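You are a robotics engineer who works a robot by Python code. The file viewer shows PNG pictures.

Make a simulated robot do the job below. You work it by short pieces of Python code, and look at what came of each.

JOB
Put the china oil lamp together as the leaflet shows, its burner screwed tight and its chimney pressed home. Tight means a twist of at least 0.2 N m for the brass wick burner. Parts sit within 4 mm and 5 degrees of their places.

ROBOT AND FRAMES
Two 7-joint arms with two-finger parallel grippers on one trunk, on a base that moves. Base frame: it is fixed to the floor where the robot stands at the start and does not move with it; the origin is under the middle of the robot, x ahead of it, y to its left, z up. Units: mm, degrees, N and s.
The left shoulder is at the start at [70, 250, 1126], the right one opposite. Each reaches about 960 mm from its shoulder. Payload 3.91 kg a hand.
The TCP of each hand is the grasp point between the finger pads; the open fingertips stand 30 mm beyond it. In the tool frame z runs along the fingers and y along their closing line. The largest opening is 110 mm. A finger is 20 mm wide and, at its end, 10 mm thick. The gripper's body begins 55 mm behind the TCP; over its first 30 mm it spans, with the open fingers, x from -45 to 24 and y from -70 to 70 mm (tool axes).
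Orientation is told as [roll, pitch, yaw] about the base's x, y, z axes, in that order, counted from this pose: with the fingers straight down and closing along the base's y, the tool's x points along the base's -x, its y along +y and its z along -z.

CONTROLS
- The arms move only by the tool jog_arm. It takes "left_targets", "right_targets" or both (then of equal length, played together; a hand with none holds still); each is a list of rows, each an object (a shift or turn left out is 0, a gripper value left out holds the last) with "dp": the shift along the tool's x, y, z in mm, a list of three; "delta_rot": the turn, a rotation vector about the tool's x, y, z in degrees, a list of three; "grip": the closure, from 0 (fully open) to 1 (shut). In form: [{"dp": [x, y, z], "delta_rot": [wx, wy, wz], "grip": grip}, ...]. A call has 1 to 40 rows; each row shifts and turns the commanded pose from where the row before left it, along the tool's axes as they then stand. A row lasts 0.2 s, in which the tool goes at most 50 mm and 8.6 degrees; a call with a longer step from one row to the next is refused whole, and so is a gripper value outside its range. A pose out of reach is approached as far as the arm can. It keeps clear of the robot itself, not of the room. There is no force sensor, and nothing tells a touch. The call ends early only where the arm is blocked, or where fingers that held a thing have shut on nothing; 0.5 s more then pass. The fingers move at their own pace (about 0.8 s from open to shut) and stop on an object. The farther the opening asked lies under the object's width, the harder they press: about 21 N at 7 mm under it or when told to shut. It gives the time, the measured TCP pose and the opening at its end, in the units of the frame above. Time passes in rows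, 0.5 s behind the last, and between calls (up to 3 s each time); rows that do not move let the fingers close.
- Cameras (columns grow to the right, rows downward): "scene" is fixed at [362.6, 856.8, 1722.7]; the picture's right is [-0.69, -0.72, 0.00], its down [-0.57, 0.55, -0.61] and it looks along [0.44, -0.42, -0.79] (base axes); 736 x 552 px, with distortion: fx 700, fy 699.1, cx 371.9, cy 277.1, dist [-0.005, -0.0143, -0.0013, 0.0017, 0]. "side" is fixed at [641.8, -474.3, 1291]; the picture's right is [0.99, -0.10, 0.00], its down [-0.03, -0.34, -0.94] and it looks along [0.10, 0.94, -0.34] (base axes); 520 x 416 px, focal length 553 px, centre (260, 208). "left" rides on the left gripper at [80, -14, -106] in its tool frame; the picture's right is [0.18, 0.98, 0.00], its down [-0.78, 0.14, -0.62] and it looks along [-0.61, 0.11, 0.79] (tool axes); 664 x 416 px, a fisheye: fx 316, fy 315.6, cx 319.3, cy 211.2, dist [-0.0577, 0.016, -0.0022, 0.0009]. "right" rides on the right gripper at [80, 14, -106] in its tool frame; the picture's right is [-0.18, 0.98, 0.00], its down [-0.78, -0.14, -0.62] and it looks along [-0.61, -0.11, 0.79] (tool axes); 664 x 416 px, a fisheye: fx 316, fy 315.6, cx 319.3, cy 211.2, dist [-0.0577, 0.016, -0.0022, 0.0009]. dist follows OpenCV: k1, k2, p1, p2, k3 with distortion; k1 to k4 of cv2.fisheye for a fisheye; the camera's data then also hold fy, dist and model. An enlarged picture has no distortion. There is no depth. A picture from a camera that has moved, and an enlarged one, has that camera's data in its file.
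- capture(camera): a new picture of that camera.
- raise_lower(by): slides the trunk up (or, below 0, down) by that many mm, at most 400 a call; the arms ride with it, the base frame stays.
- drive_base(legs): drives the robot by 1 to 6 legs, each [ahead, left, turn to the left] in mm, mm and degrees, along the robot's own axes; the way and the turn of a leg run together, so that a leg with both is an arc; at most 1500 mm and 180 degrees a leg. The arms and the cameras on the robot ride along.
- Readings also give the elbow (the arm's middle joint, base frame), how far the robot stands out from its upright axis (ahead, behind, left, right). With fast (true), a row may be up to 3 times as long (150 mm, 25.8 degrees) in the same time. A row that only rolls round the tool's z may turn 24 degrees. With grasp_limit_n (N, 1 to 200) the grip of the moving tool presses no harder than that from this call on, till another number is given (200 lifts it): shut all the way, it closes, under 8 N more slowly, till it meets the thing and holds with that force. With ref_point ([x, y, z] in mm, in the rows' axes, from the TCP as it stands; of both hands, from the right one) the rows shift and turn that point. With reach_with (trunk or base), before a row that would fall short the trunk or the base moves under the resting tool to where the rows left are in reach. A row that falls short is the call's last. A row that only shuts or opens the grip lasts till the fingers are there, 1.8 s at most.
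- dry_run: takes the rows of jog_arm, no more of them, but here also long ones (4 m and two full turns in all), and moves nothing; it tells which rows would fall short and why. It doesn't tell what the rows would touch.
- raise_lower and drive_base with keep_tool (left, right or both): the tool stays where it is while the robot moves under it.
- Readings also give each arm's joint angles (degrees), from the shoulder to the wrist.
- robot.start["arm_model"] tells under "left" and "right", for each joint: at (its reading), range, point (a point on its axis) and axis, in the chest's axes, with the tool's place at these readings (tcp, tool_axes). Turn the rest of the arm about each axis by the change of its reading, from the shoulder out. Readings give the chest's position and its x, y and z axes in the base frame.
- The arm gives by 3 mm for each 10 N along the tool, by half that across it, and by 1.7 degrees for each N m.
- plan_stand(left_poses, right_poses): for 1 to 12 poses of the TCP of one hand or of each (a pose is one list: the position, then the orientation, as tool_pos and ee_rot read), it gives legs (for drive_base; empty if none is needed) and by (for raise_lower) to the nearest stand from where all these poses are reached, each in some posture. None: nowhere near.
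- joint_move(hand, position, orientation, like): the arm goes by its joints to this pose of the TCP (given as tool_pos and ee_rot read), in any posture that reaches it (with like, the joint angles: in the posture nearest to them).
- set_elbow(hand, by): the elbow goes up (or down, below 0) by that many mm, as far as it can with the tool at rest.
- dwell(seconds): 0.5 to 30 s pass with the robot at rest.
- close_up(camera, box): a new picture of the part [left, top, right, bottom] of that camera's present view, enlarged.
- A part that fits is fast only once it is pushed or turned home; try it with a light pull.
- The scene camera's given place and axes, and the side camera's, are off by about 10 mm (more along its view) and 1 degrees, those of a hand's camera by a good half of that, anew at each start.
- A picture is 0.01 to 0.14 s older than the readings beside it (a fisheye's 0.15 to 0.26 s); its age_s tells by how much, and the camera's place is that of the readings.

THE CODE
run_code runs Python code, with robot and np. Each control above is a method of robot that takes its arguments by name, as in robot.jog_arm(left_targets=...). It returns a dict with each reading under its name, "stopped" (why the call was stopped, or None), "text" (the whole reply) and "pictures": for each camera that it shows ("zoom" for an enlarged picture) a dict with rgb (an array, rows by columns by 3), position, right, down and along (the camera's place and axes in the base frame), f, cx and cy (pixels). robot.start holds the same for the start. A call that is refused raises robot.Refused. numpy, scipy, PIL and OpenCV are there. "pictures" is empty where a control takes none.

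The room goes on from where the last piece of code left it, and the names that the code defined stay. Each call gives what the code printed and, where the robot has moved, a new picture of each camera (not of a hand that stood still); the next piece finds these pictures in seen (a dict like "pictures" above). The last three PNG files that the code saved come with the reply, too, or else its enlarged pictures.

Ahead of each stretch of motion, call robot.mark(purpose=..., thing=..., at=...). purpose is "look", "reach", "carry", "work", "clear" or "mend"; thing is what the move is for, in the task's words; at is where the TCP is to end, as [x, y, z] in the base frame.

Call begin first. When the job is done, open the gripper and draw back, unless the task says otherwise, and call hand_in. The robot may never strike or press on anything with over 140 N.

Request:
begin()

```text
The code runs in /workdir/runs/start0.
time_s: 0.0
left_tool_pos: [433.9, 522.2, 1160.0]
left_ee_rot: [0.1, 0.1, 0.0]
left_opening: 110.0
left_joint angles: [4.1, 112.6, 12.0, 104.5, 116.2, -99.0, 18.2]
left_elbow: [76.9, 617.4, 1284.2]
right_tool_pos: [500.5, 1.9, 1125.6]
right_ee_rot: [0.0, 0.1, 0.0]
right_opening: 109.8
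right_joint angles: [97.9, 16.5, -70.4, 99.3, -78.5, 110.0, -93.8]
right_elbow: [453.9, -347.2, 1186.9]
trunk travel left (down, up): [-561.0, 379.0]
robot x, y, heading: [-1.7, 0.2, -0.0]
stands out: [546.0, 290.0, 699.0, 415.0]
chest position: [4.0, 1.9, 1125.5]
chest axes: [[1.0, 0.0, -0.0032], [0.0, 1.0, -0.0017], [0.0032, 0.0017, 1.0]]
at 0 s; pictures: scene, right, left, side
```

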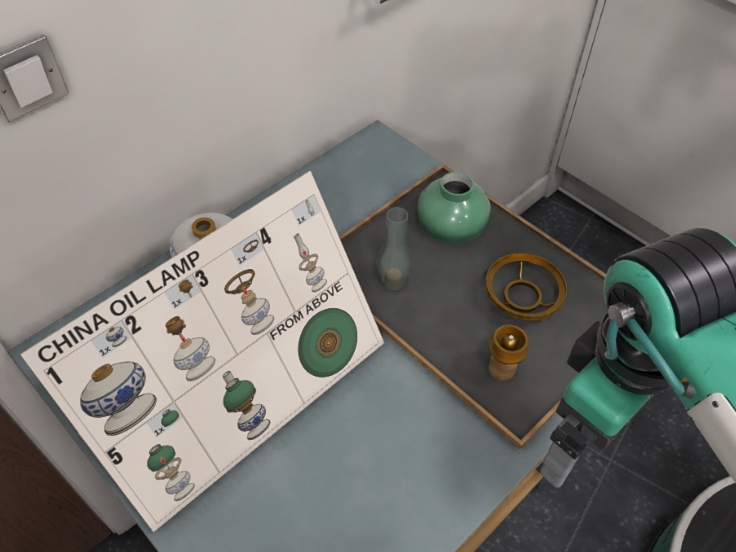

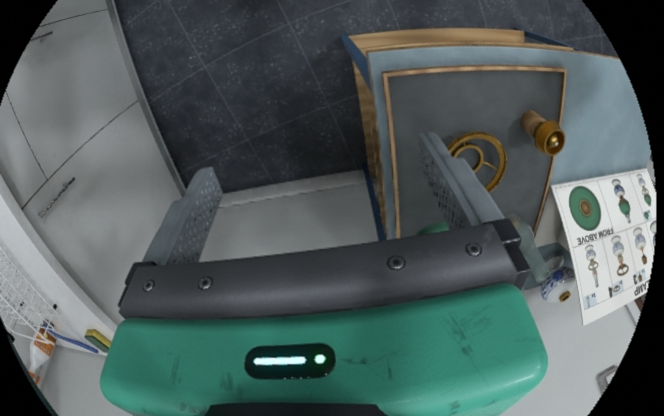

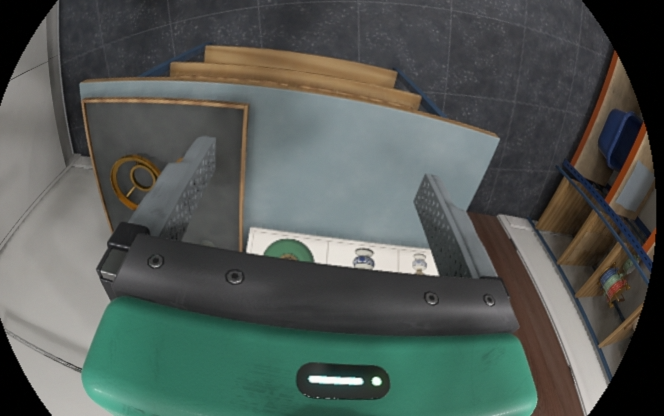

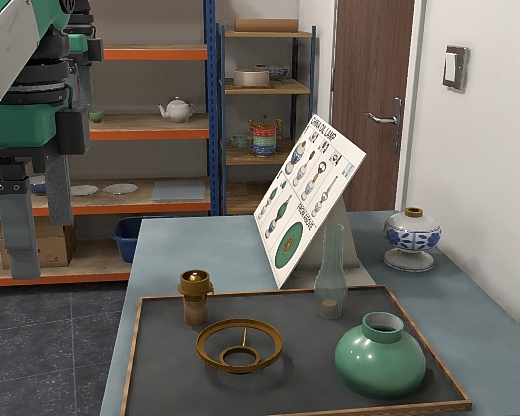

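```python
from PIL import Image
import cv2, json
def save(p,name):
    Image.fromarray(np.asarray(p['rgb']).astype(np.uint8)).save(name)
def cu(cam,box,name):
    r=robot.close_up(camera=cam,box=box); p=r['pictures']['zoom']; save(p,name); return p
a=cu('scene',[10,160,200,350],'a.png')
b=cu('scene',[170,160,390,380],'b.png')
c=cu('scene',[60,340,290,540],'c.png')
print({k:(v if k!='rgb' else v.shape) for k,v in a.items()})
print(robot.start.keys()); print(robot.start['arm_model'])
```

```text
{'position': array([ 362.6,  856.8, 1722.7]), 'right': array([-0.6919, -0.722 ,  0.    ]), 'down': array([-0.5717,  0.5479, -0.6107]), 'along': array([ 0.4409, -0.4226, -0.7919]), 'f': 2017.1, 'cx': 1083.3, 'cy': 338.3, 'age_s': 0.108, 'rgb': (550, 736, 3)}
dict_keys(['stopped', 'text', 'time_s', 'left_tool_pos', 'left_ee_rot', 'left_opening', 'left_joint angles', 'left_elbow', 'right_tool_pos', 'right_ee_rot', 'right_opening', 'right_joint angles', 'right_elbow', 'trunk travel left (down, up)', 'robot x, y, heading', 'stands out', 'chest position', 'chest axes', 'pictures', 'arm_model'])
{'left': {'at': [4.14, 112.65, 12.02, 104.55, 116.24, -98.98, 18.23], 'range': [[-66.0, 170.0], [-23.0, 147.0], [-147.0, 147.0], [2.0, 144.0], [-164.0, 164.0], [-115.0, 115.0], [-172.0, 172.0]], 'point': [[66.4, 172.5, 0.8], [66.4, 248.1, 1.0], [62.9, 358.8, 47.2], [74.0, 615.4, 160.5], [189.2, 596.2, 188.2], [425.1, 518.2, 228.5], [425.3, 518.4, 173.5]], 'axis': [[0.0, -1.0, -0.0017], [0.9972, -0.0001, 0.0754], [0.029, -0.9222, -0.3856], [0.2757, 0.3781, -0.8837], [-0.9373, 0.3097, -0.1599], [-0.3132, -0.9497, -0.0038], [-0.0048, -0.0025, 1.0]], 'slides': [False, False, False, False, False, False, False], 'tcp': [426.0, 518.7, 38.5], 'tool_axes': [[-1.0, 0.0003, -0.0048], [0.0003, 1.0, 0.0025],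 [0.0048, 0.0025, -1.0]]}, 'right': {'at': [97.91, 16.48, -70.4, 99.28, -78.47, 110.0, -93.85], 'range': [[-66.0, 170.0], [-23.0, 147.0], [-147.0, 147.0], [2.0, 144.0], [-164.0, 164.0], [-115.0, 115.0], [-172.0, 172.0]], 'point': [[66.4, -176.3, 0.2], [66.4, -251.9, 0.1], [180.3, -286.0, 16.3], [450.5, -347.4, 61.4], [477.2, -239.2, 106.1], [492.6, -3.5, 192.8], [492.9, -3.4, 137.8]], 'axis': [[0.0, -1.0, -0.0017], [0.1409, 0.0017, -0.99], [0.9494, -0.2839, 0.1346], [-0.2269, -0.3232, 0.9187], [0.0614, 0.9367, 0.3447], [-0.9977, 0.0673, -0.0052], [0.0054, 0.0025, -1.0]], 'slides': [False, False, False, False, False, False, False], 'tcp': [493.7, -3.0, 2.8], 'tool_axes': [[-1.0, 0.0002, -0.0054], [0.0002, 1.0, 0.0025], [0.0054, 0.0025, -1.0]]}}
at 0 s; pictures: a.png, b.png, c.png
```

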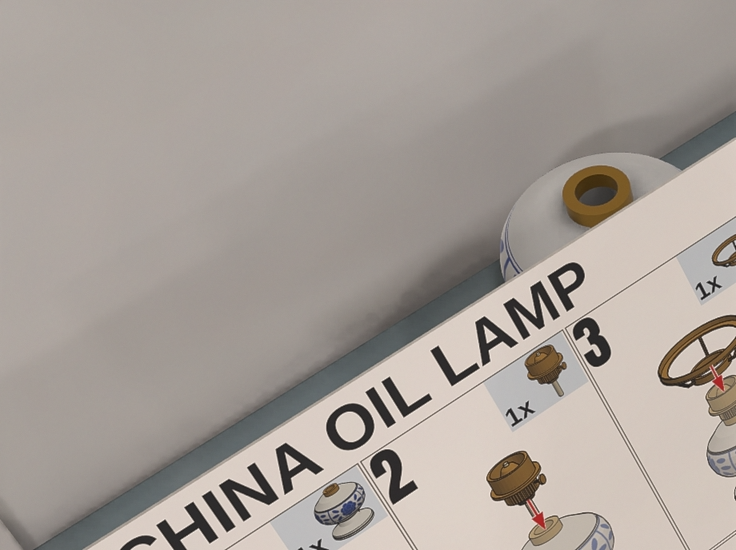

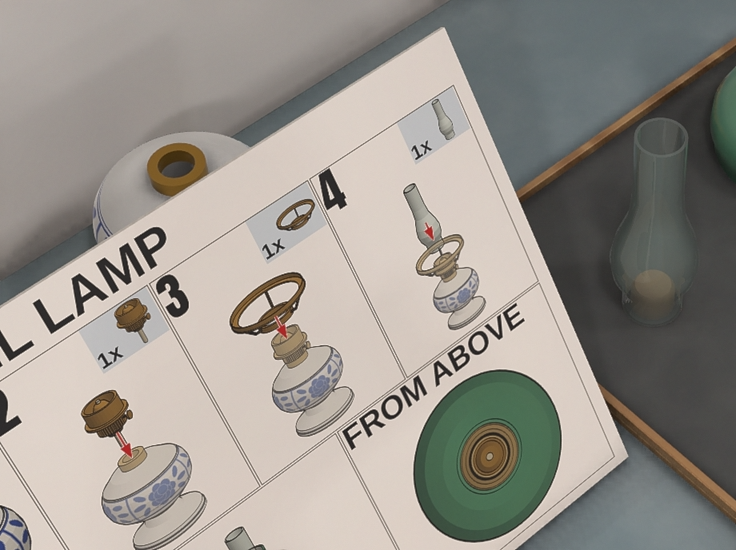

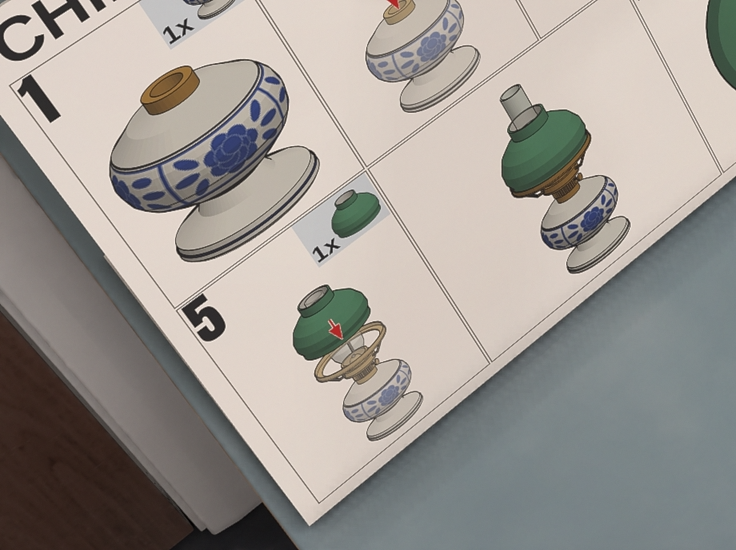

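```python
a=cu('scene',[135,270,235,385],'a.png')
b=cu('scene',[205,230,305,345],'b.png')
c=cu('scene',[195,355,295,450],'c.png')
```

```text
at 0 s; pictures: a.png, b.png, c.png
```

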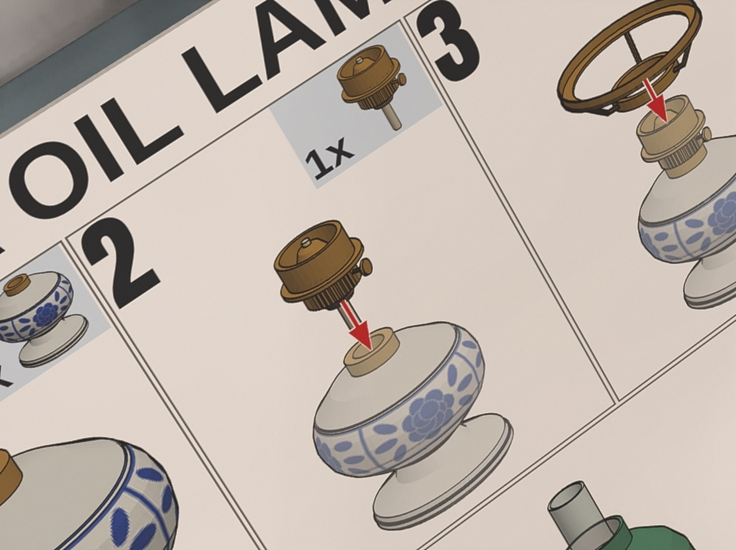

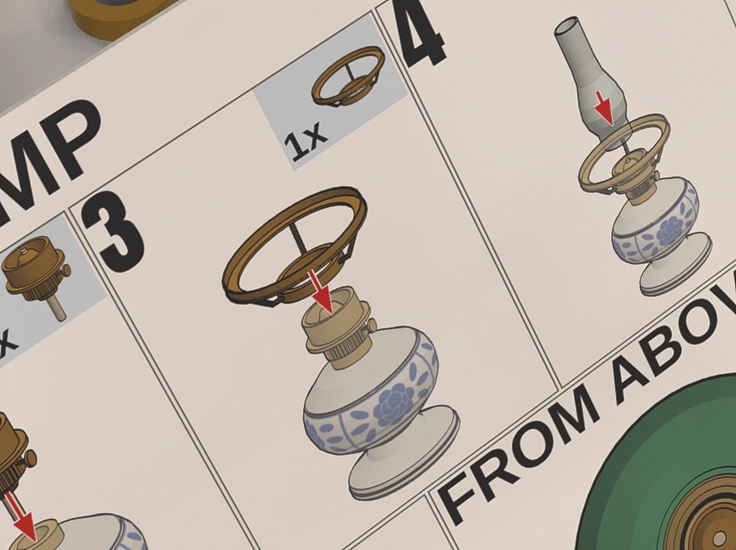

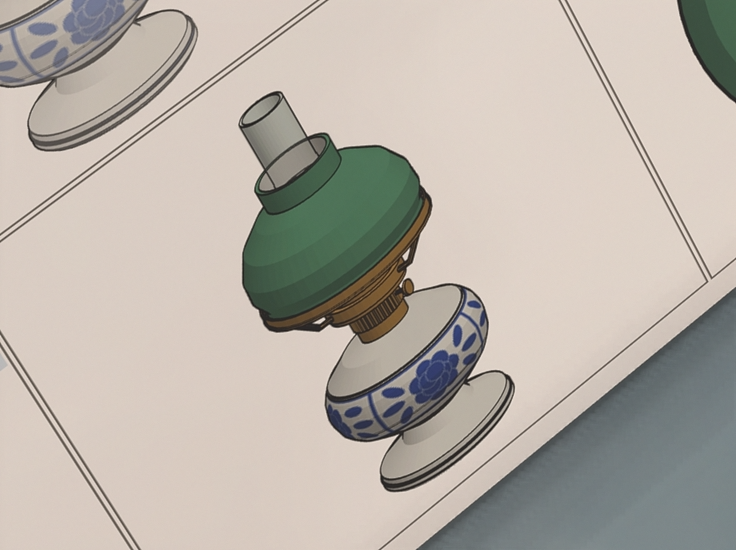

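```python
s_burn=cu('scene',[460,305,560,390],'a.png')
s_ring=cu('scene',[470,240,590,330],'b.png')
s_sh=cu('scene',[360,160,510,300],'c.png')
```

```text
at 0 s; pictures: a.png, b.png, c.png
```

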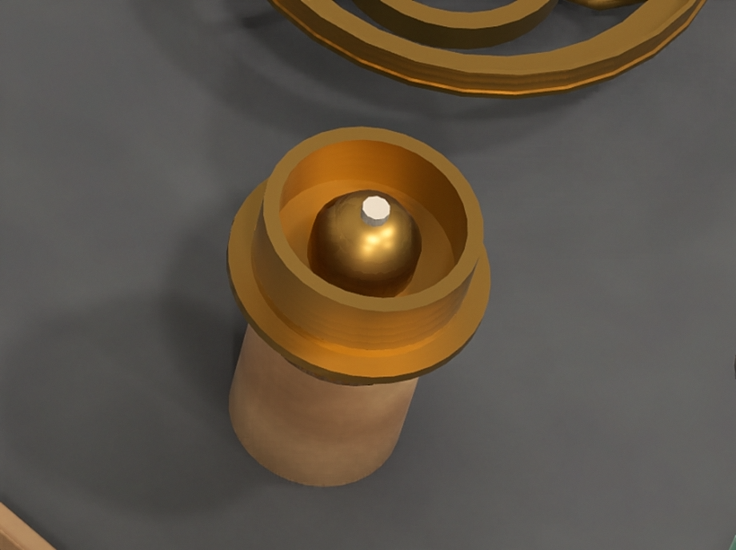

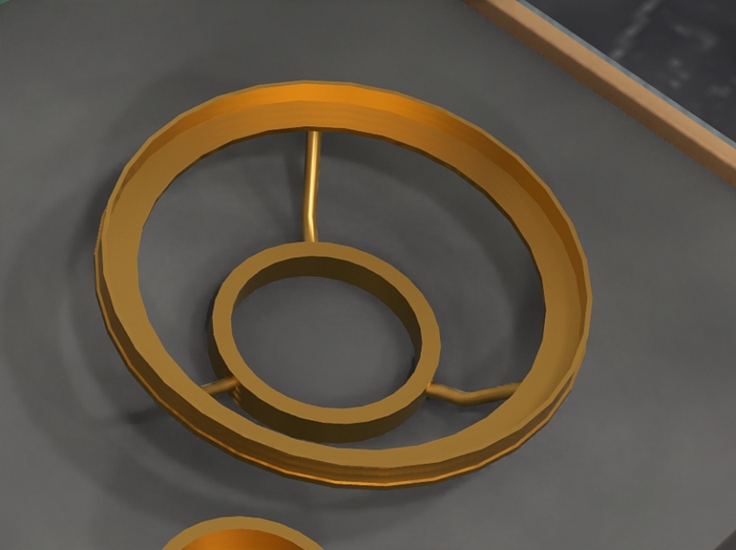

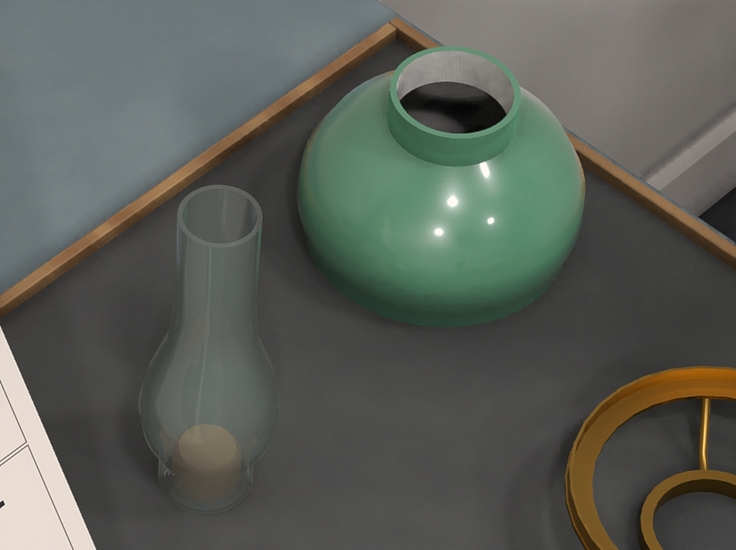

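```python
d_burn=cu('side',[155,260,242,330],'a.png')
d_ring=cu('side',[185,305,295,385],'b.png')
d_base=cu('side',[365,195,465,280],'c.png')
```

```text
at 0 s; pictures: a.png, b.png, c.png
```

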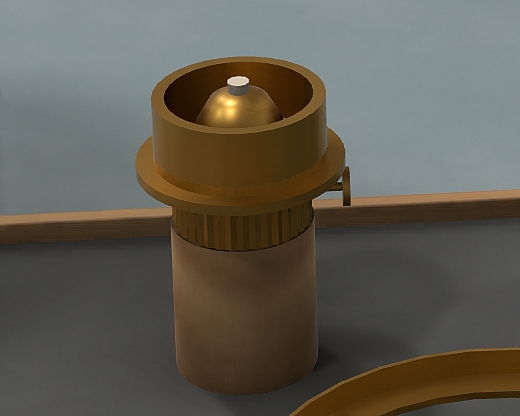

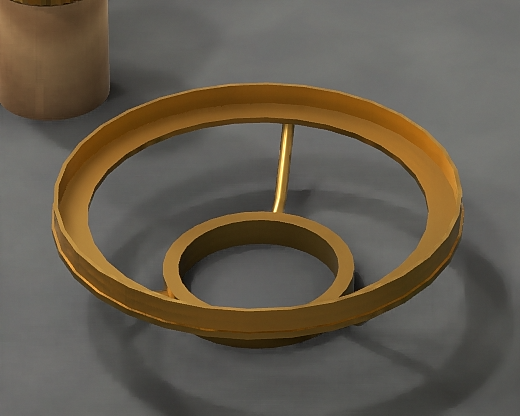

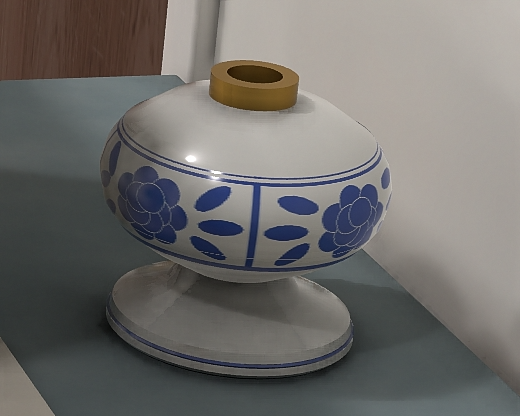

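```python
d_ch=cu('side',[270,215,400,325],'a.png')
d_sh=cu('side',[320,300,445,405],'b.png')
s_base=cu('scene',[155,195,255,270],'c.png')
for k,v in robot.start['pictures'].items(): print(k,{kk:(vv if kk!='rgb' else vv.shape) for kk,vv in v.items()})
```

```text
scene {'position': array([ 362.6,  856.8, 1722.7]), 'right': array([-0.6919, -0.722 ,  0.    ]), 'down': array([-0.5717,  0.5479, -0.6107]), 'along': array([ 0.4409, -0.4226, -0.7919]), 'f': 700.0, 'cx': 371.9, 'cy': 277.1, 'fy': 699.1, 'dist': array([-0.005 , -0.0143, -0.0013,  0.0017,  0.    ]), 'model': 'radial', 'age_s': 0.108, 'rgb': (552, 736, 3)}
right {'position': array([ 421.4,   15.1, 1229.9]), 'right': array([ 0.1783,  0.984 , -0.0019]), 'down': array([ 0.7758, -0.1393,  0.6154]), 'along': array([ 0.6053, -0.1112, -0.7882]), 'f': 316.0, 'cx': 319.3, 'cy': 211.2, 'fy': 315.6, 'dist': array([-0.0577,  0.016 , -0.0022,  0.0009]), 'model': 'fisheye', 'age_s': 0.244, 'rgb': (416, 664, 3)}
left {'position': array([ 354.1,  507.8, 1265.4]), 'right': array([-1.774e-01,  9.842e-01, -5.000e-04]), 'down': array([0.7766, 0.1403, 0.6141]), 'along': array([ 0.6045,  0.1085, -0.7892]), 'f': 316.0, 'cx': 319.3, 'cy': 211.2, 'fy': 315.6, 'dist': array([-0.0577,  0.016 , -0.0022,  0.0009]), 'model': 'fisheye', 'age_s': 0.171, 'rgb': (416, 664, 3)}
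side {'position': array([ 641.8, -474.3, 1291. ]), 'right': array([ 0.9947, -0.1024,  0.    ]), 'down': array([-0.0347, -0.3372, -0.9408]), 'along': array([ 0.0963,  0.9359, -0.3389]), 'f': 553.2, 'cx': 260.0, 'cy': 208.0, 'age_s': 0.096, 'rgb': (416, 520, 3)}
at 0 s; pictures: a.png, b.png, c.png
```

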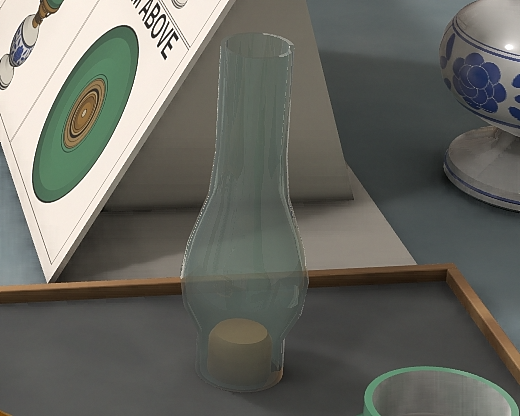

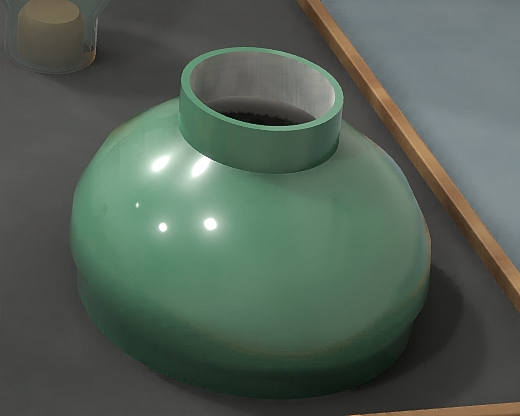

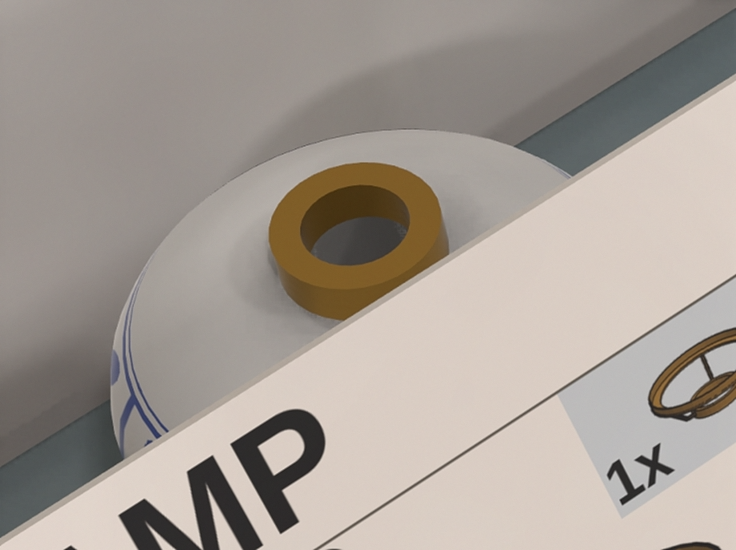

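```python
from scipy.spatial.transform import Rotation as Rot
from scipy.optimize import least_squares
np.set_printoptions(precision=2,suppress=True,linewidth=160)
def camR(p):
    M=np.array([p['right'],p['down'],p['along']],float).T
    U,S,Vt=np.linalg.svd(M); return U@Vt
def Kof(p): return np.array([[p['f'],0,p['cx']],[0,p.get('fy',p['f']),p['cy']],[0,0,1.]])
def nray(p,uv):
    uv=np.array(uv,float).reshape(-1,1,2)
    if p.get('model')=='fisheye':
        x=cv2.fisheye.undistortPoints(uv,Kof(p),np.array(p['dist'],float)).reshape(-1,2)
    elif p.get('model')=='radial':
        x=cv2.undistortPoints(uv,Kof(p),np.array(p['dist'],float)).reshape(-1,2)
    else:
        x=(uv.reshape(-1,2)-[p['cx'],p['cy']])/p['f']
    d=np.c_[x,np.ones(len(x))]; return d/np.linalg.norm(d,axis=1)[:,None]
def ray(p,uv): return np.array(p['position'],float),(camR(p)@nray(p,uv)[0])
def proj(p,X):
    X=np.array(X,float).reshape(-1,3); c=(X-p['position'])@camR(p)
    if p.get('model')=='fisheye':
        r=np.hypot(c[:,0],c[:,1]); th=np.arctan2(r,c[:,2]); k=p['dist']
        td=th*(1+k[0]*th**2+k[1]*th**4+k[2]*th**6+k[3]*th**8)
        return np.c_[p['f']*td*c[:,0]/r+p['cx'],p['fy']*td*c[:,1]/r+p['cy']]
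    if p.get('model')=='radial':
        return cv2.projectPoints(c,np.zeros(3),np.zeros(3),Kof(p),np.array(p['dist'],float))[0].reshape(-1,2)
    return c[:,:2]/c[:,2:]*p['f']+[p['cx'],p['cy']]
def tri(*obs):
    A=np.zeros((3,3));b=np.zeros(3);rs=[]
    for p,uv in obs:
        o,d=ray(p,uv);P=np.eye(3)-np.outer(d,d);A+=P;b+=P@o;rs.append((P,o))
    X=np.linalg.solve(A,b); return X,[round(float(np.linalg.norm(P@(X-o))),1) for P,o in rs]
def onz(p,uv,z):
    o,d=ray(p,uv); return o+d*(z-o[2])/d[2]
P0=robot.start['pictures']
print('wick tip',tri((s_burn,(376,207)),(d_burn,(238,81))))
print('wick tip+R',tri((s_burn,(376,207)),(d_burn,(238,81)),(P0['right'],(555,141))))
print('ring inner top',tri((s_ring,(326,332)),(d_ring,(258,270))))
print('shade top',tri((s_sh,(455,92)),(d_sh,(262,88))))
print('chim top',tri((s_sh,(220,215)),(d_ch,(257,46))))
print('peg top',tri((s_sh,(208,447)),(d_ch,(239,331))))
print('collar top',tri((s_base,(355,225)),(d_base,(254,74))))
print('tray corner far-left',tri((P0['scene'],(521,445)),(P0['side'],(139,298)),(P0['left'],(249,104)),(P0['right'],(566,67))))
print('tray corner',tri((P0['scene'],(444,167)),(P0['side'],(471,401))))
print('leaflet top R',tri((P0['scene'],(311,171)),(P0['side'],(367,153))))
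print('leaflet top L',tri((P0['scene'],(21,354)),(P0['side'],(314,114))))
print('leaflet bot R',tri((P0['scene'],(383,344)),(P0['side'],(279,289))))
print('leaflet bot L',tri((P0['scene'],(153,531)),(P0['side'],(253,214))))
```

```text
wick tip (array([617.11, 341.81, 885.41]), [2.2, 2.2])
wick tip+R (array([617.7 , 340.06, 884.33]), [2.5, 2.8, 2.0])
ring inner top (array([680.15, 215.51, 806.87]), [2.6, 2.6])
shade top (array([876.1 , 166.96, 884.67]), [1.9, 1.9])
chim top (array([846.45, 340.99, 958.3 ]), [0.0, 0.0])
peg top (array([845.32, 343.4 , 818.93]), [0.2, 0.2])
collar top (array([1064.26,  543.99,  909.11]), [4.7, 4.7])
tray corner far-left (array([517.9 , 423.09, 802.03]), [3.1, 2.2, 4.9, 2.6])
tray corner (array([972.53,  87.69, 807.42]), [4.4, 4.4])
leaflet top R (array([ 922.06,  435.07, 1056.38]), [0.6, 0.6])
leaflet top L (array([ 918.04,  858.62, 1053.2 ]), [7.8, 7.8])
leaflet bot R (array([771.56, 441.23, 796.62]), [0.3, 0.3])
leaflet bot L (array([766.86, 860.3 , 794.65]), [6.5, 6.5])
at 0 s; pictures: none, as the robot has not moved
```

```python
print('table near-left',tri((P0['side'],(141,218)),(P0['left'],(499,137))))
print('table near-right',tri((P0['right'],(369,53)),(P0['left'],(81,82))))
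print('far right',onz(P0['scene'],(378,121),790),'far left',onz(P0['side'],(397,211),790),onz(P0['scene'],(7,349),790))
for uv in [(362,170),(290,180),(222,192),(170,170),(130,60),(110,0)]: print('R floor',uv,onz(P0['right'],uv,0))
for uv in [(545,200),(558,190),(620,225),(520,215)]: print('S floor',uv,onz(P0['scene'],uv,0))
for uv in [(470,212),(535,222),(565,165),(600,80),(615,50)]: print('L floor',uv,onz(P0['left'],uv,0))
r1=cu('right',[320,10,664,230],'a.png')
r2=cu('right',[490,200,650,330],'b.png')
l1=cu('left',[60,30,300,260],'c.png')
```

```text
table near-left (array([480.84, 862.55, 794.27]), [5.9, 5.9])
table near-right (array([498.15,  70.46, 783.06]), [1.8, 1.8])
far right [1162.89   72.82  790.  ] far left [1140.53  848.95  790.  ] [1174.38  870.67  790.  ]
R floor (362, 170) [1166.49   74.59    0.  ]
R floor (290, 180) [1161.96 -258.92    0.  ]
R floor (222, 192) [1164.03 -606.29    0.  ]
R floor (170, 170) [ 983.14 -834.63    0.  ]
R floor (130, 60) [ 394.75 -822.31    0.  ]
R floor (110, 0) [  71.79 -838.48    0.  ]
S floor (545, 200) [1154.18 -715.18    0.  ]
S floor (558, 190) [1152.6  -785.35    0.  ]
S floor (620, 225) [ 912.85 -802.23    0.  ]
S floor (520, 215) [1169.16 -599.82    0.  ]
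L floor (470, 212) [1179.14 1511.79    0.  ]
L floor (535, 222) [1162.41 2071.29    0.  ]
L floor (565, 165) [ 723.   2052.16    0.  ]
L floor (600, 80) [ 141.81 2045.66    0.  ]
L floor (615, 50) [ -88.68 2098.65    0.  ]
at 0 s; pictures: a.png, b.png, c.png
```

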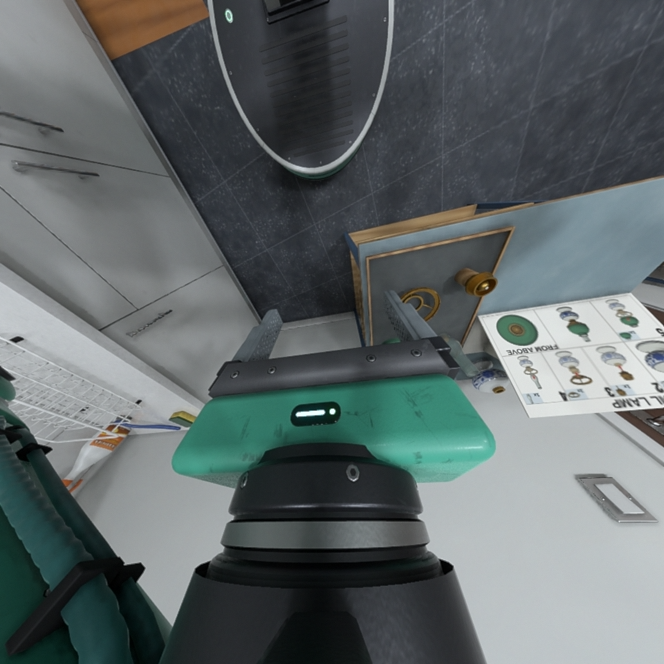

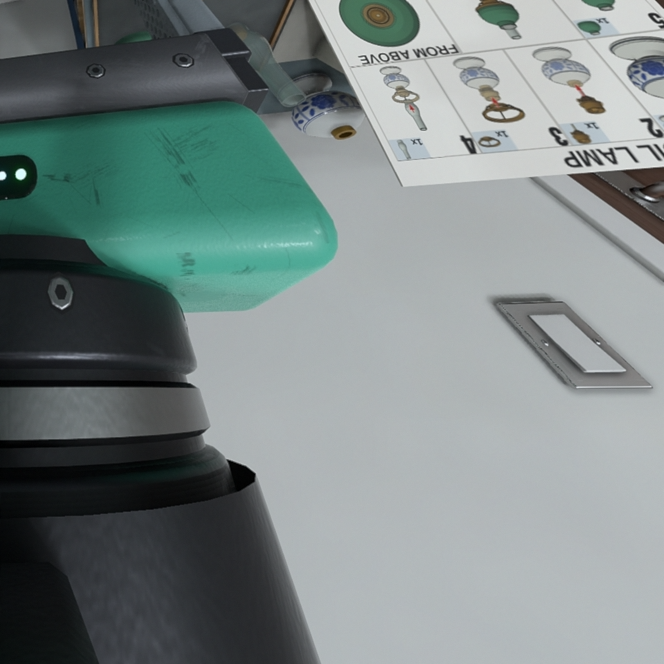

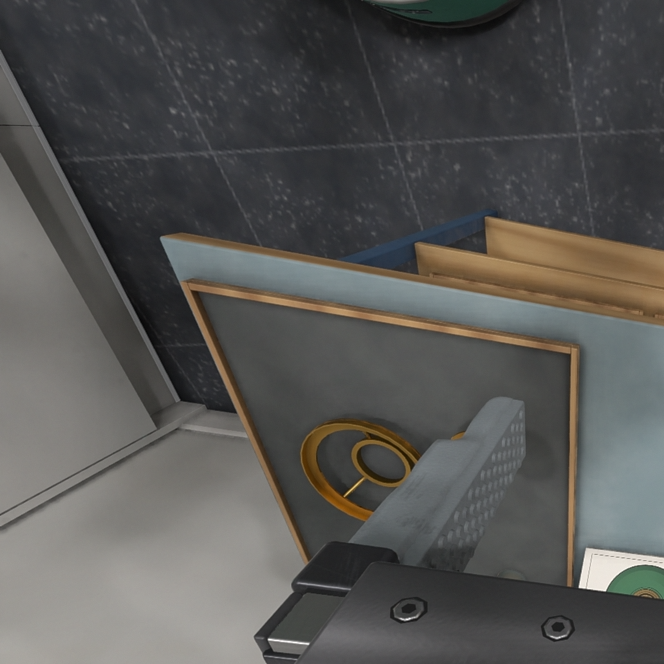

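```python
from scipy.ndimage import map_coordinates, gaussian_filter
ST={k:v for k,v in robot.start.items() if k!='pictures'}
R0=np.diag([-1.,1,-1])
def Rtool(rpy): return Rot.from_euler('xyz',rpy,degrees=True).as_matrix()@R0
def pose(h,st=None):
    st=st or ST
    return np.array(st[h+'_tool_pos'],float),Rtool(st[h+'_ee_rot'])
def tag(p,cam):
    p['cam']=cam
    if cam in('left','right'): p['tool']=pose(cam)
    return p
for k in P0: tag(P0[k],k)
for p in (s_burn,s_ring,s_sh,s_base): tag(p,'scene')
for p in (d_burn,d_ring,d_base,d_ch,d_sh): tag(p,'side')
tag(r1,'right');tag(r2,'right');tag(l1,'left')
def cu(cam,box,name=None):
    r=robot.close_up(camera=cam,box=[float(b) for b in box]); p=tag(r['pictures']['zoom'],cam)
    if name: save(p,name)
    return p
SZ={'scene':(736,552),'side':(520,416),'left':(664,416),'right':(664,416)}
def cuc(cam,uv,zoom=6,name=None):
    W,H=SZ[cam]; w,h=W/zoom/2,H/zoom/2
    if cam in('left','right'): h=w
    u=min(max(uv[0],w),W-w); v=min(max(uv[1],h),H-h)
    return cu(cam,[u-w,v-h,u+w,v+h],name)
def montage(ims,name,cols=2):
    ims=[np.asarray(i['rgb'] if isinstance(i,dict) else i).astype(np.uint8) for i in ims]
    H=max(i.shape[0] for i in ims);W=max(i.shape[1] for i in ims);rows=-(-len(ims)//cols)
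    M=np.zeros((H*rows,W*cols,3),np.uint8)
    for k,i in enumerate(ims): M[k//cols*H:k//cols*H+i.shape[0],k%cols*W:k%cols*W+i.shape[1]]=i
    Image.fromarray(M).save(name)
r_burn=cuc('right',(548,135),9,'a.png')
r_base=cuc('right',(560,288),10,'b.png')
r_ring=cuc('right',(478,162),8,'c.png')
for p in (r_burn,r_base,r_ring): print({kk:(vv if kk!='rgb' else vv.shape) for kk,vv in p.items() if kk!='tool'})
```

```text
{'position': array([ 421.4,   15.1, 1229.9]), 'right': array([ 0.18,  0.98, -0.  ]), 'down': array([ 0.78, -0.14,  0.62]), 'along': array([ 0.61, -0.11, -0.79]), 'f': 1157.5, 'cx': -831.2, 'cy': 736.0, 'age_s': 0.244, 'rgb': (664, 664, 3), 'cam': 'right'}
{'position': array([ 421.4,   15.1, 1229.9]), 'right': array([ 0.18,  0.98, -0.  ]), 'down': array([ 0.78, -0.14,  0.62]), 'along': array([ 0.61, -0.11, -0.79]), 'f': 1176.7, 'cx': -945.5, 'cy': -91.1, 'age_s': 0.244, 'rgb': (664, 664, 3), 'cam': 'right'}
{'position': array([ 421.4,   15.1, 1229.9]), 'right': array([ 0.18,  0.98, -0.  ]), 'down': array([ 0.78, -0.14,  0.62]), 'along': array([ 0.61, -0.11, -0.79]), 'f': 1673.7, 'cx': -656.7, 'cy': 653.0, 'age_s': 0.244, 'rgb': (664, 664, 3), 'cam': 'right'}
at 0 s; pictures: a.png, b.png, c.png
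```

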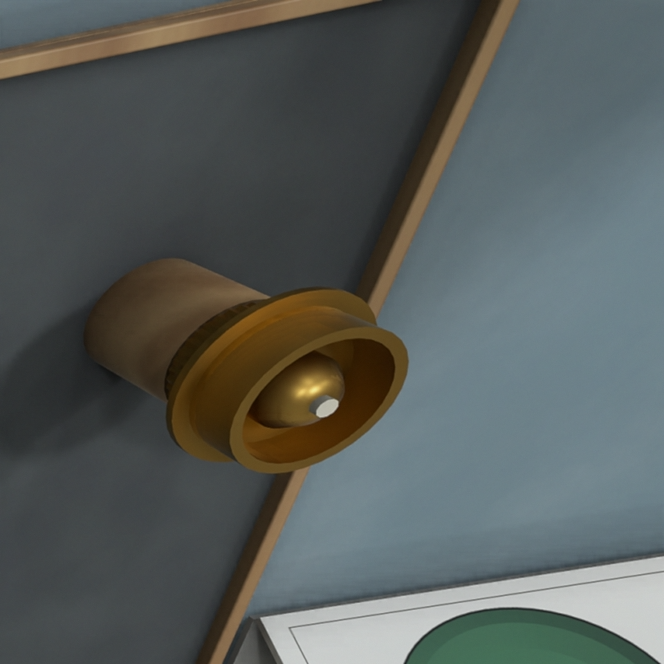

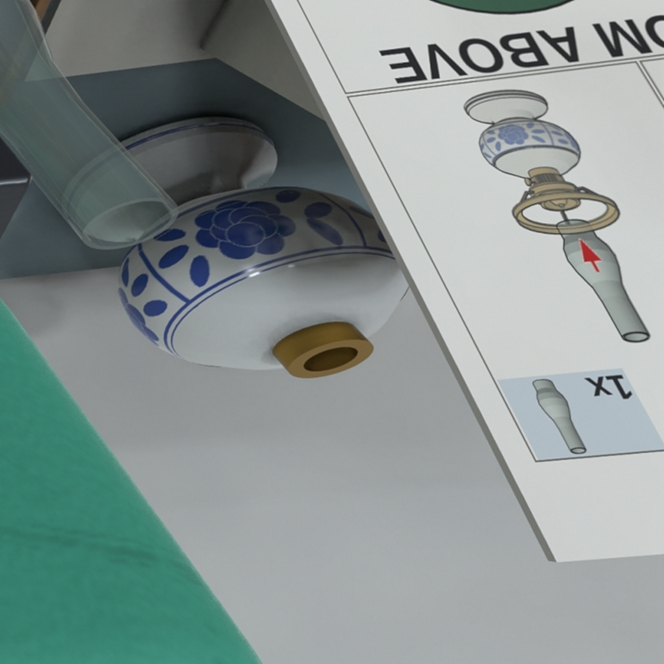

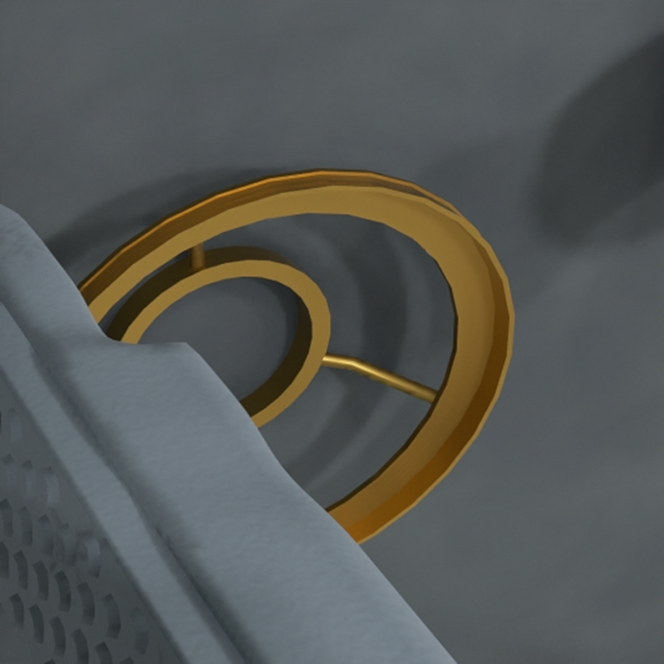

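```python
LM={'trayNL':[518,423,802],'trayNR':[518,88,802],'trayFR':[972,88,802],'trayFL':[972,423,802],
    'leafTR':[922,435,1056],'leafTL':[918,858,1053],'leafBR':[771,441,796],'leafBL':[767,860,795],'tabNL':[488,863,790],'tabNR':[494,70,788],'tabFR':[1163,72,790]}
vis={'scene':{'trayNL':(521,445),'trayFR':(444,167),'leafTR':(311,171),'leafTL':(21,354),'leafBR':(383,344),'leafBL':(153,531),'tabFR':(378,121)},
 'side':{'trayNL':(139,298),'trayFR':(471,401),'trayFL':(386,285),'leafTR':(367,153),'leafTL':(314,114),'leafBR':(279,289),'leafBL':(253,214),'tabNL':(141,218)},
 'right':{'trayNL':(566,67),'trayNR':(382,72),'leafTR':(584,326),'leafBR':(551,186),'tabNR':(369,53)},
 'left':{'trayNL':(249,104),'trayNR':(82,99),'leafBR':(250,228),'tabNL':(499,137),'tabNR':(81,82)}}
Z={}
def crop(p,uv,half=40,s=4,label=''):
    u,v=int(round(uv[0])),int(round(uv[1]))
    im=np.pad(np.asarray(p['rgb']).astype(np.uint8),((half,half),(half,half),(0,0)))
    c=im[v:v+2*half,u:u+2*half]; c=cv2.resize(c,None,fx=s,fy=s,interpolation=cv2.INTER_CUBIC).copy()
    cv2.putText(c,label,(3,14),0,0.5,(255,0,0),1)
    return c,(u-half,v-half)
org={};tiles={}
for cam in vis:
    tiles[cam]=[]
    for n,uv in vis[cam].items():
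        p=cuc(cam,uv,6 if cam in('scene','side') else 14); Z[cam,n]=p
        o,d=ray(P0[cam],uv); q=proj(p,o+d*500)[0]
        c,org[cam,n]=crop(p,q,label=cam+' '+n); tiles[cam].append(c)
montage(tiles['scene'],'a.png',3);montage(tiles['side'],'b.png',3);montage(tiles['right']+tiles['left'],'c.png',3)
```

```text
at 0 s; pictures: a.png, b.png, c.png
```

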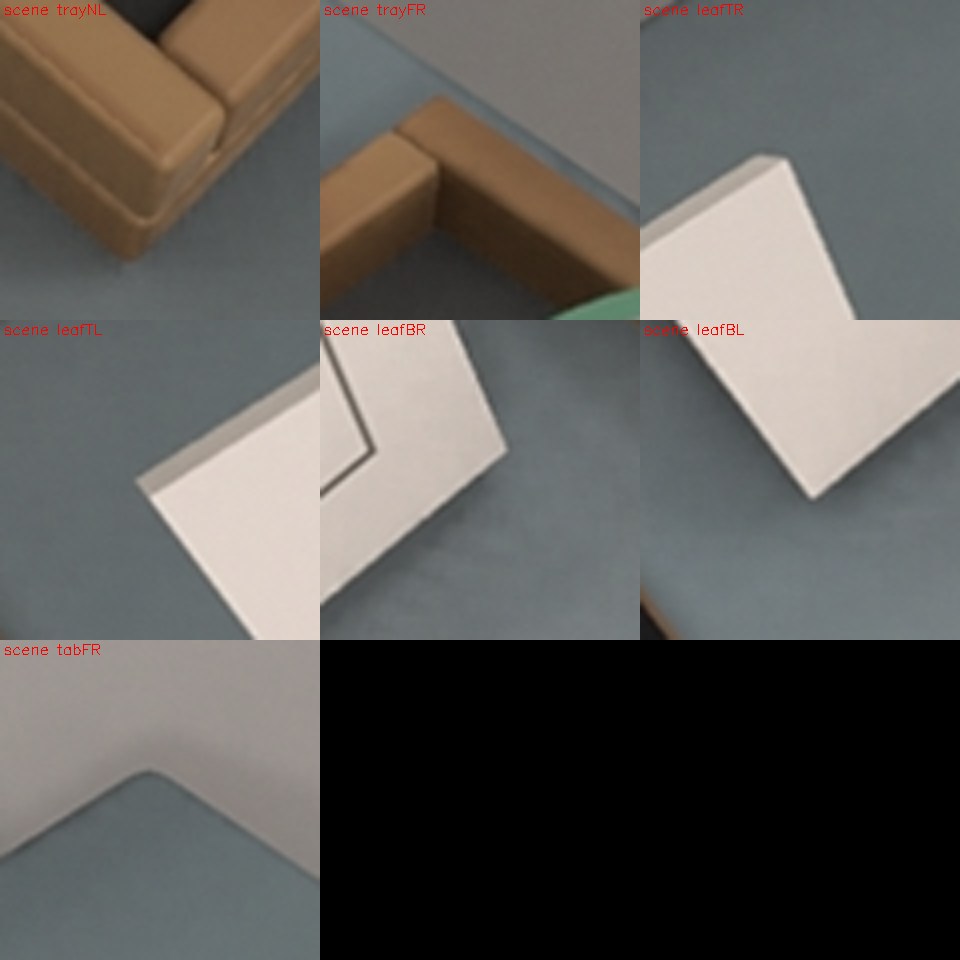

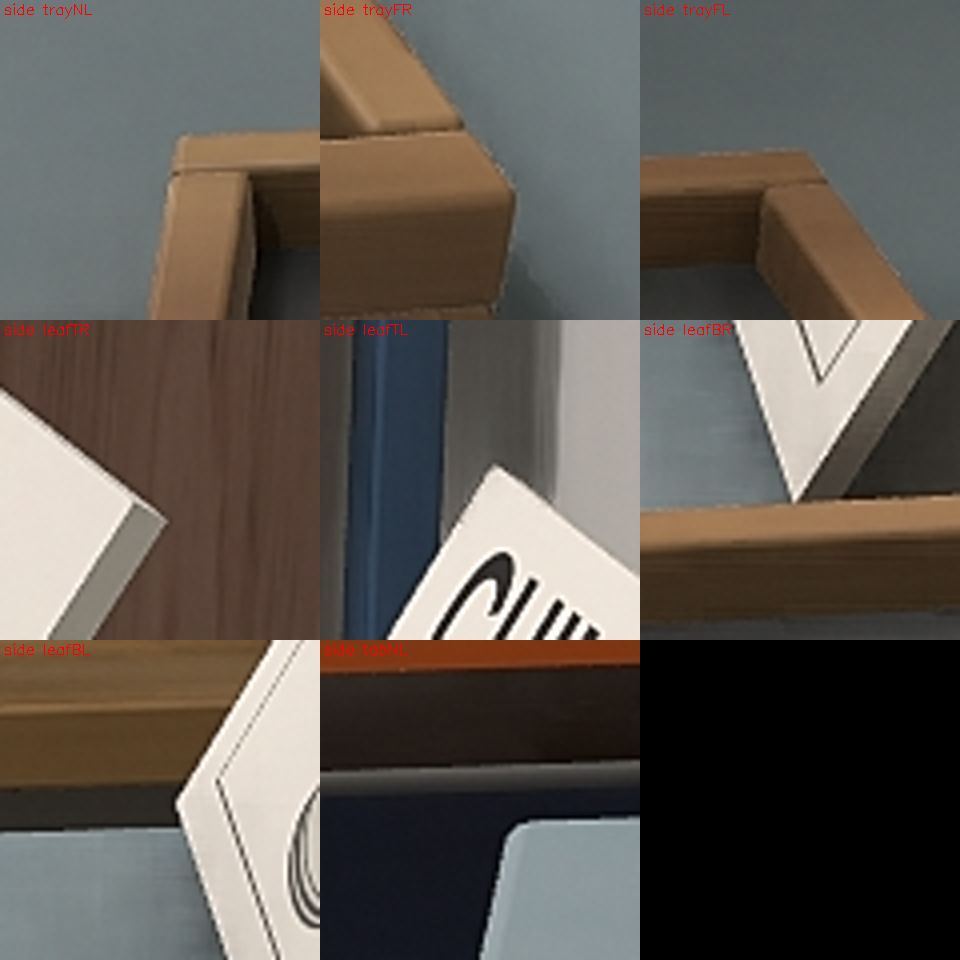

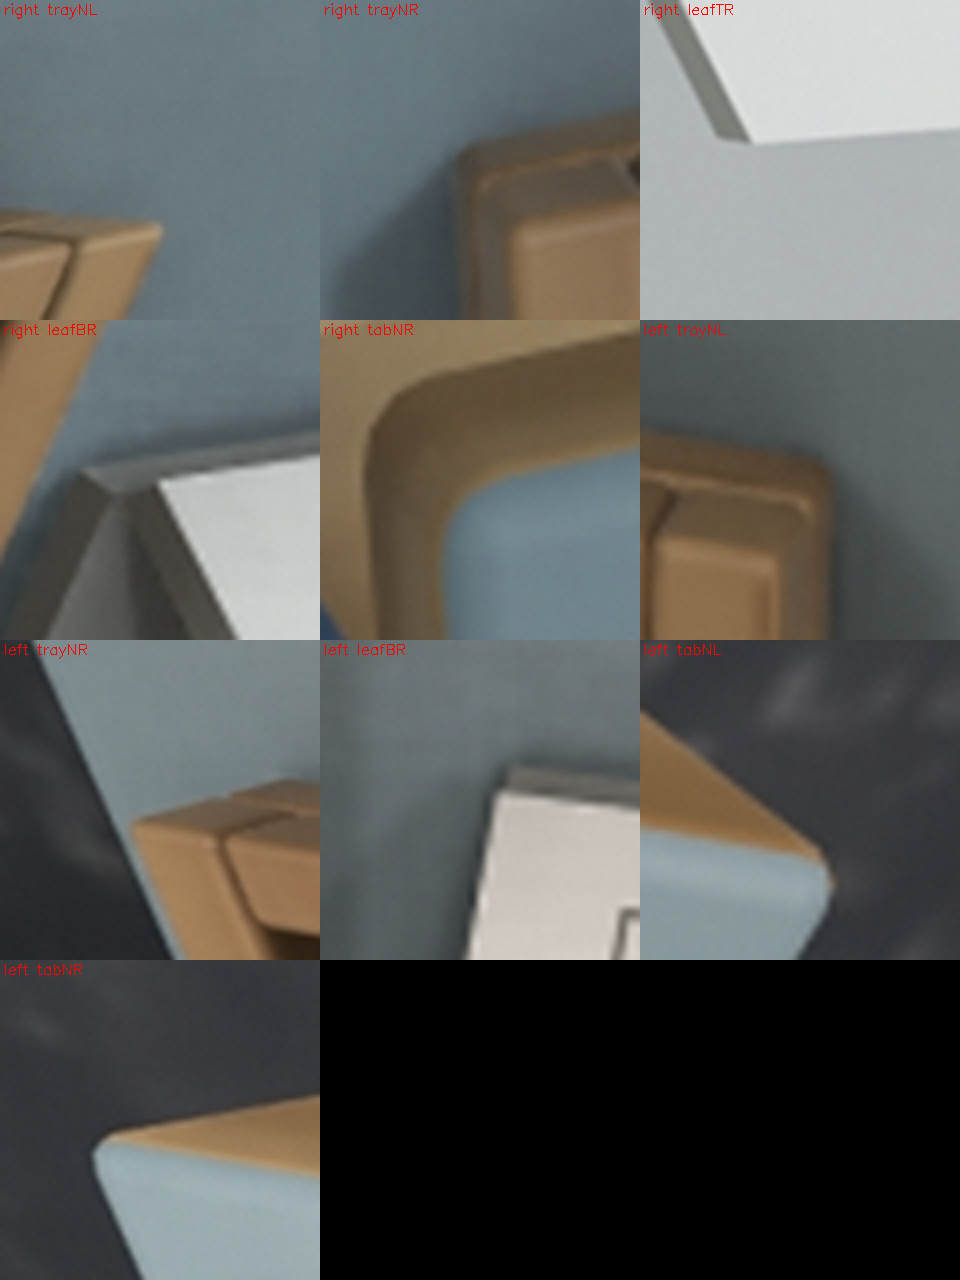

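```python
OBS=[]  # (name, pic, uv)
def addt(cam,n,xy,name=None):
    u0,v0=org[cam,n]; OBS.append((name or n,Z[cam,n],(u0+(xy[0]%320+.5)/4-.5,v0+(xy[1]%320+.5)/4-.5)))
for n,xy in {'trayNL':(162,172),'trayFR':(440,93),'leafTR':(788,160),'leafTL':(151,497),'leafBR':(507,450),'leafBL':(812,499)}.items(): addt('scene',n,xy)
addt('scene','leafBR',(373,451),'frameBR')
for n,xy in {'trayNL':(180,135),'trayFR':(516,192),'trayFL':(808,150),'leafTR':(134,501),'leafTL':(494,464),'leafBR':(794,504),'leafBL':(175,803)}.items(): addt('side',n,xy)
addt('side','leafBR',(820,382),'frameBR')
for n,xy in {'trayNL':(165,228),'trayNR':(515,240),'leafTR':(752,143),'leafBR':(159,483)}.items(): addt('right',n,xy)
for n,xy in {'trayNL':(774,560),'trayNR':(131,827),'leafBR':(498,791)}.items(): addt('left',n,xy)
addt('left','leafBR',(625,912),'frameBR')
OBS+= [('frameBR',r_burn,(290.5,628)),('wick',r_burn,(327.5,407.5)),('wick',s_burn,(376,207.5)),('wick',d_burn,(238,81))]
fl1=cuc('left',(205,148),12);fl2=cuc('left',(430,185),12)
fr1=cuc('right',(208,178),12);fr2=cuc('right',(432,143),12)
montage([fl1,fl2,fr1,fr2],'a.png')
fs=cuc('scene',(562,458),6,'b.png')
fd=cuc('side',(43,245),6,'c.png')
```

```text
at 0 s; pictures: a.png, b.png, c.png
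```

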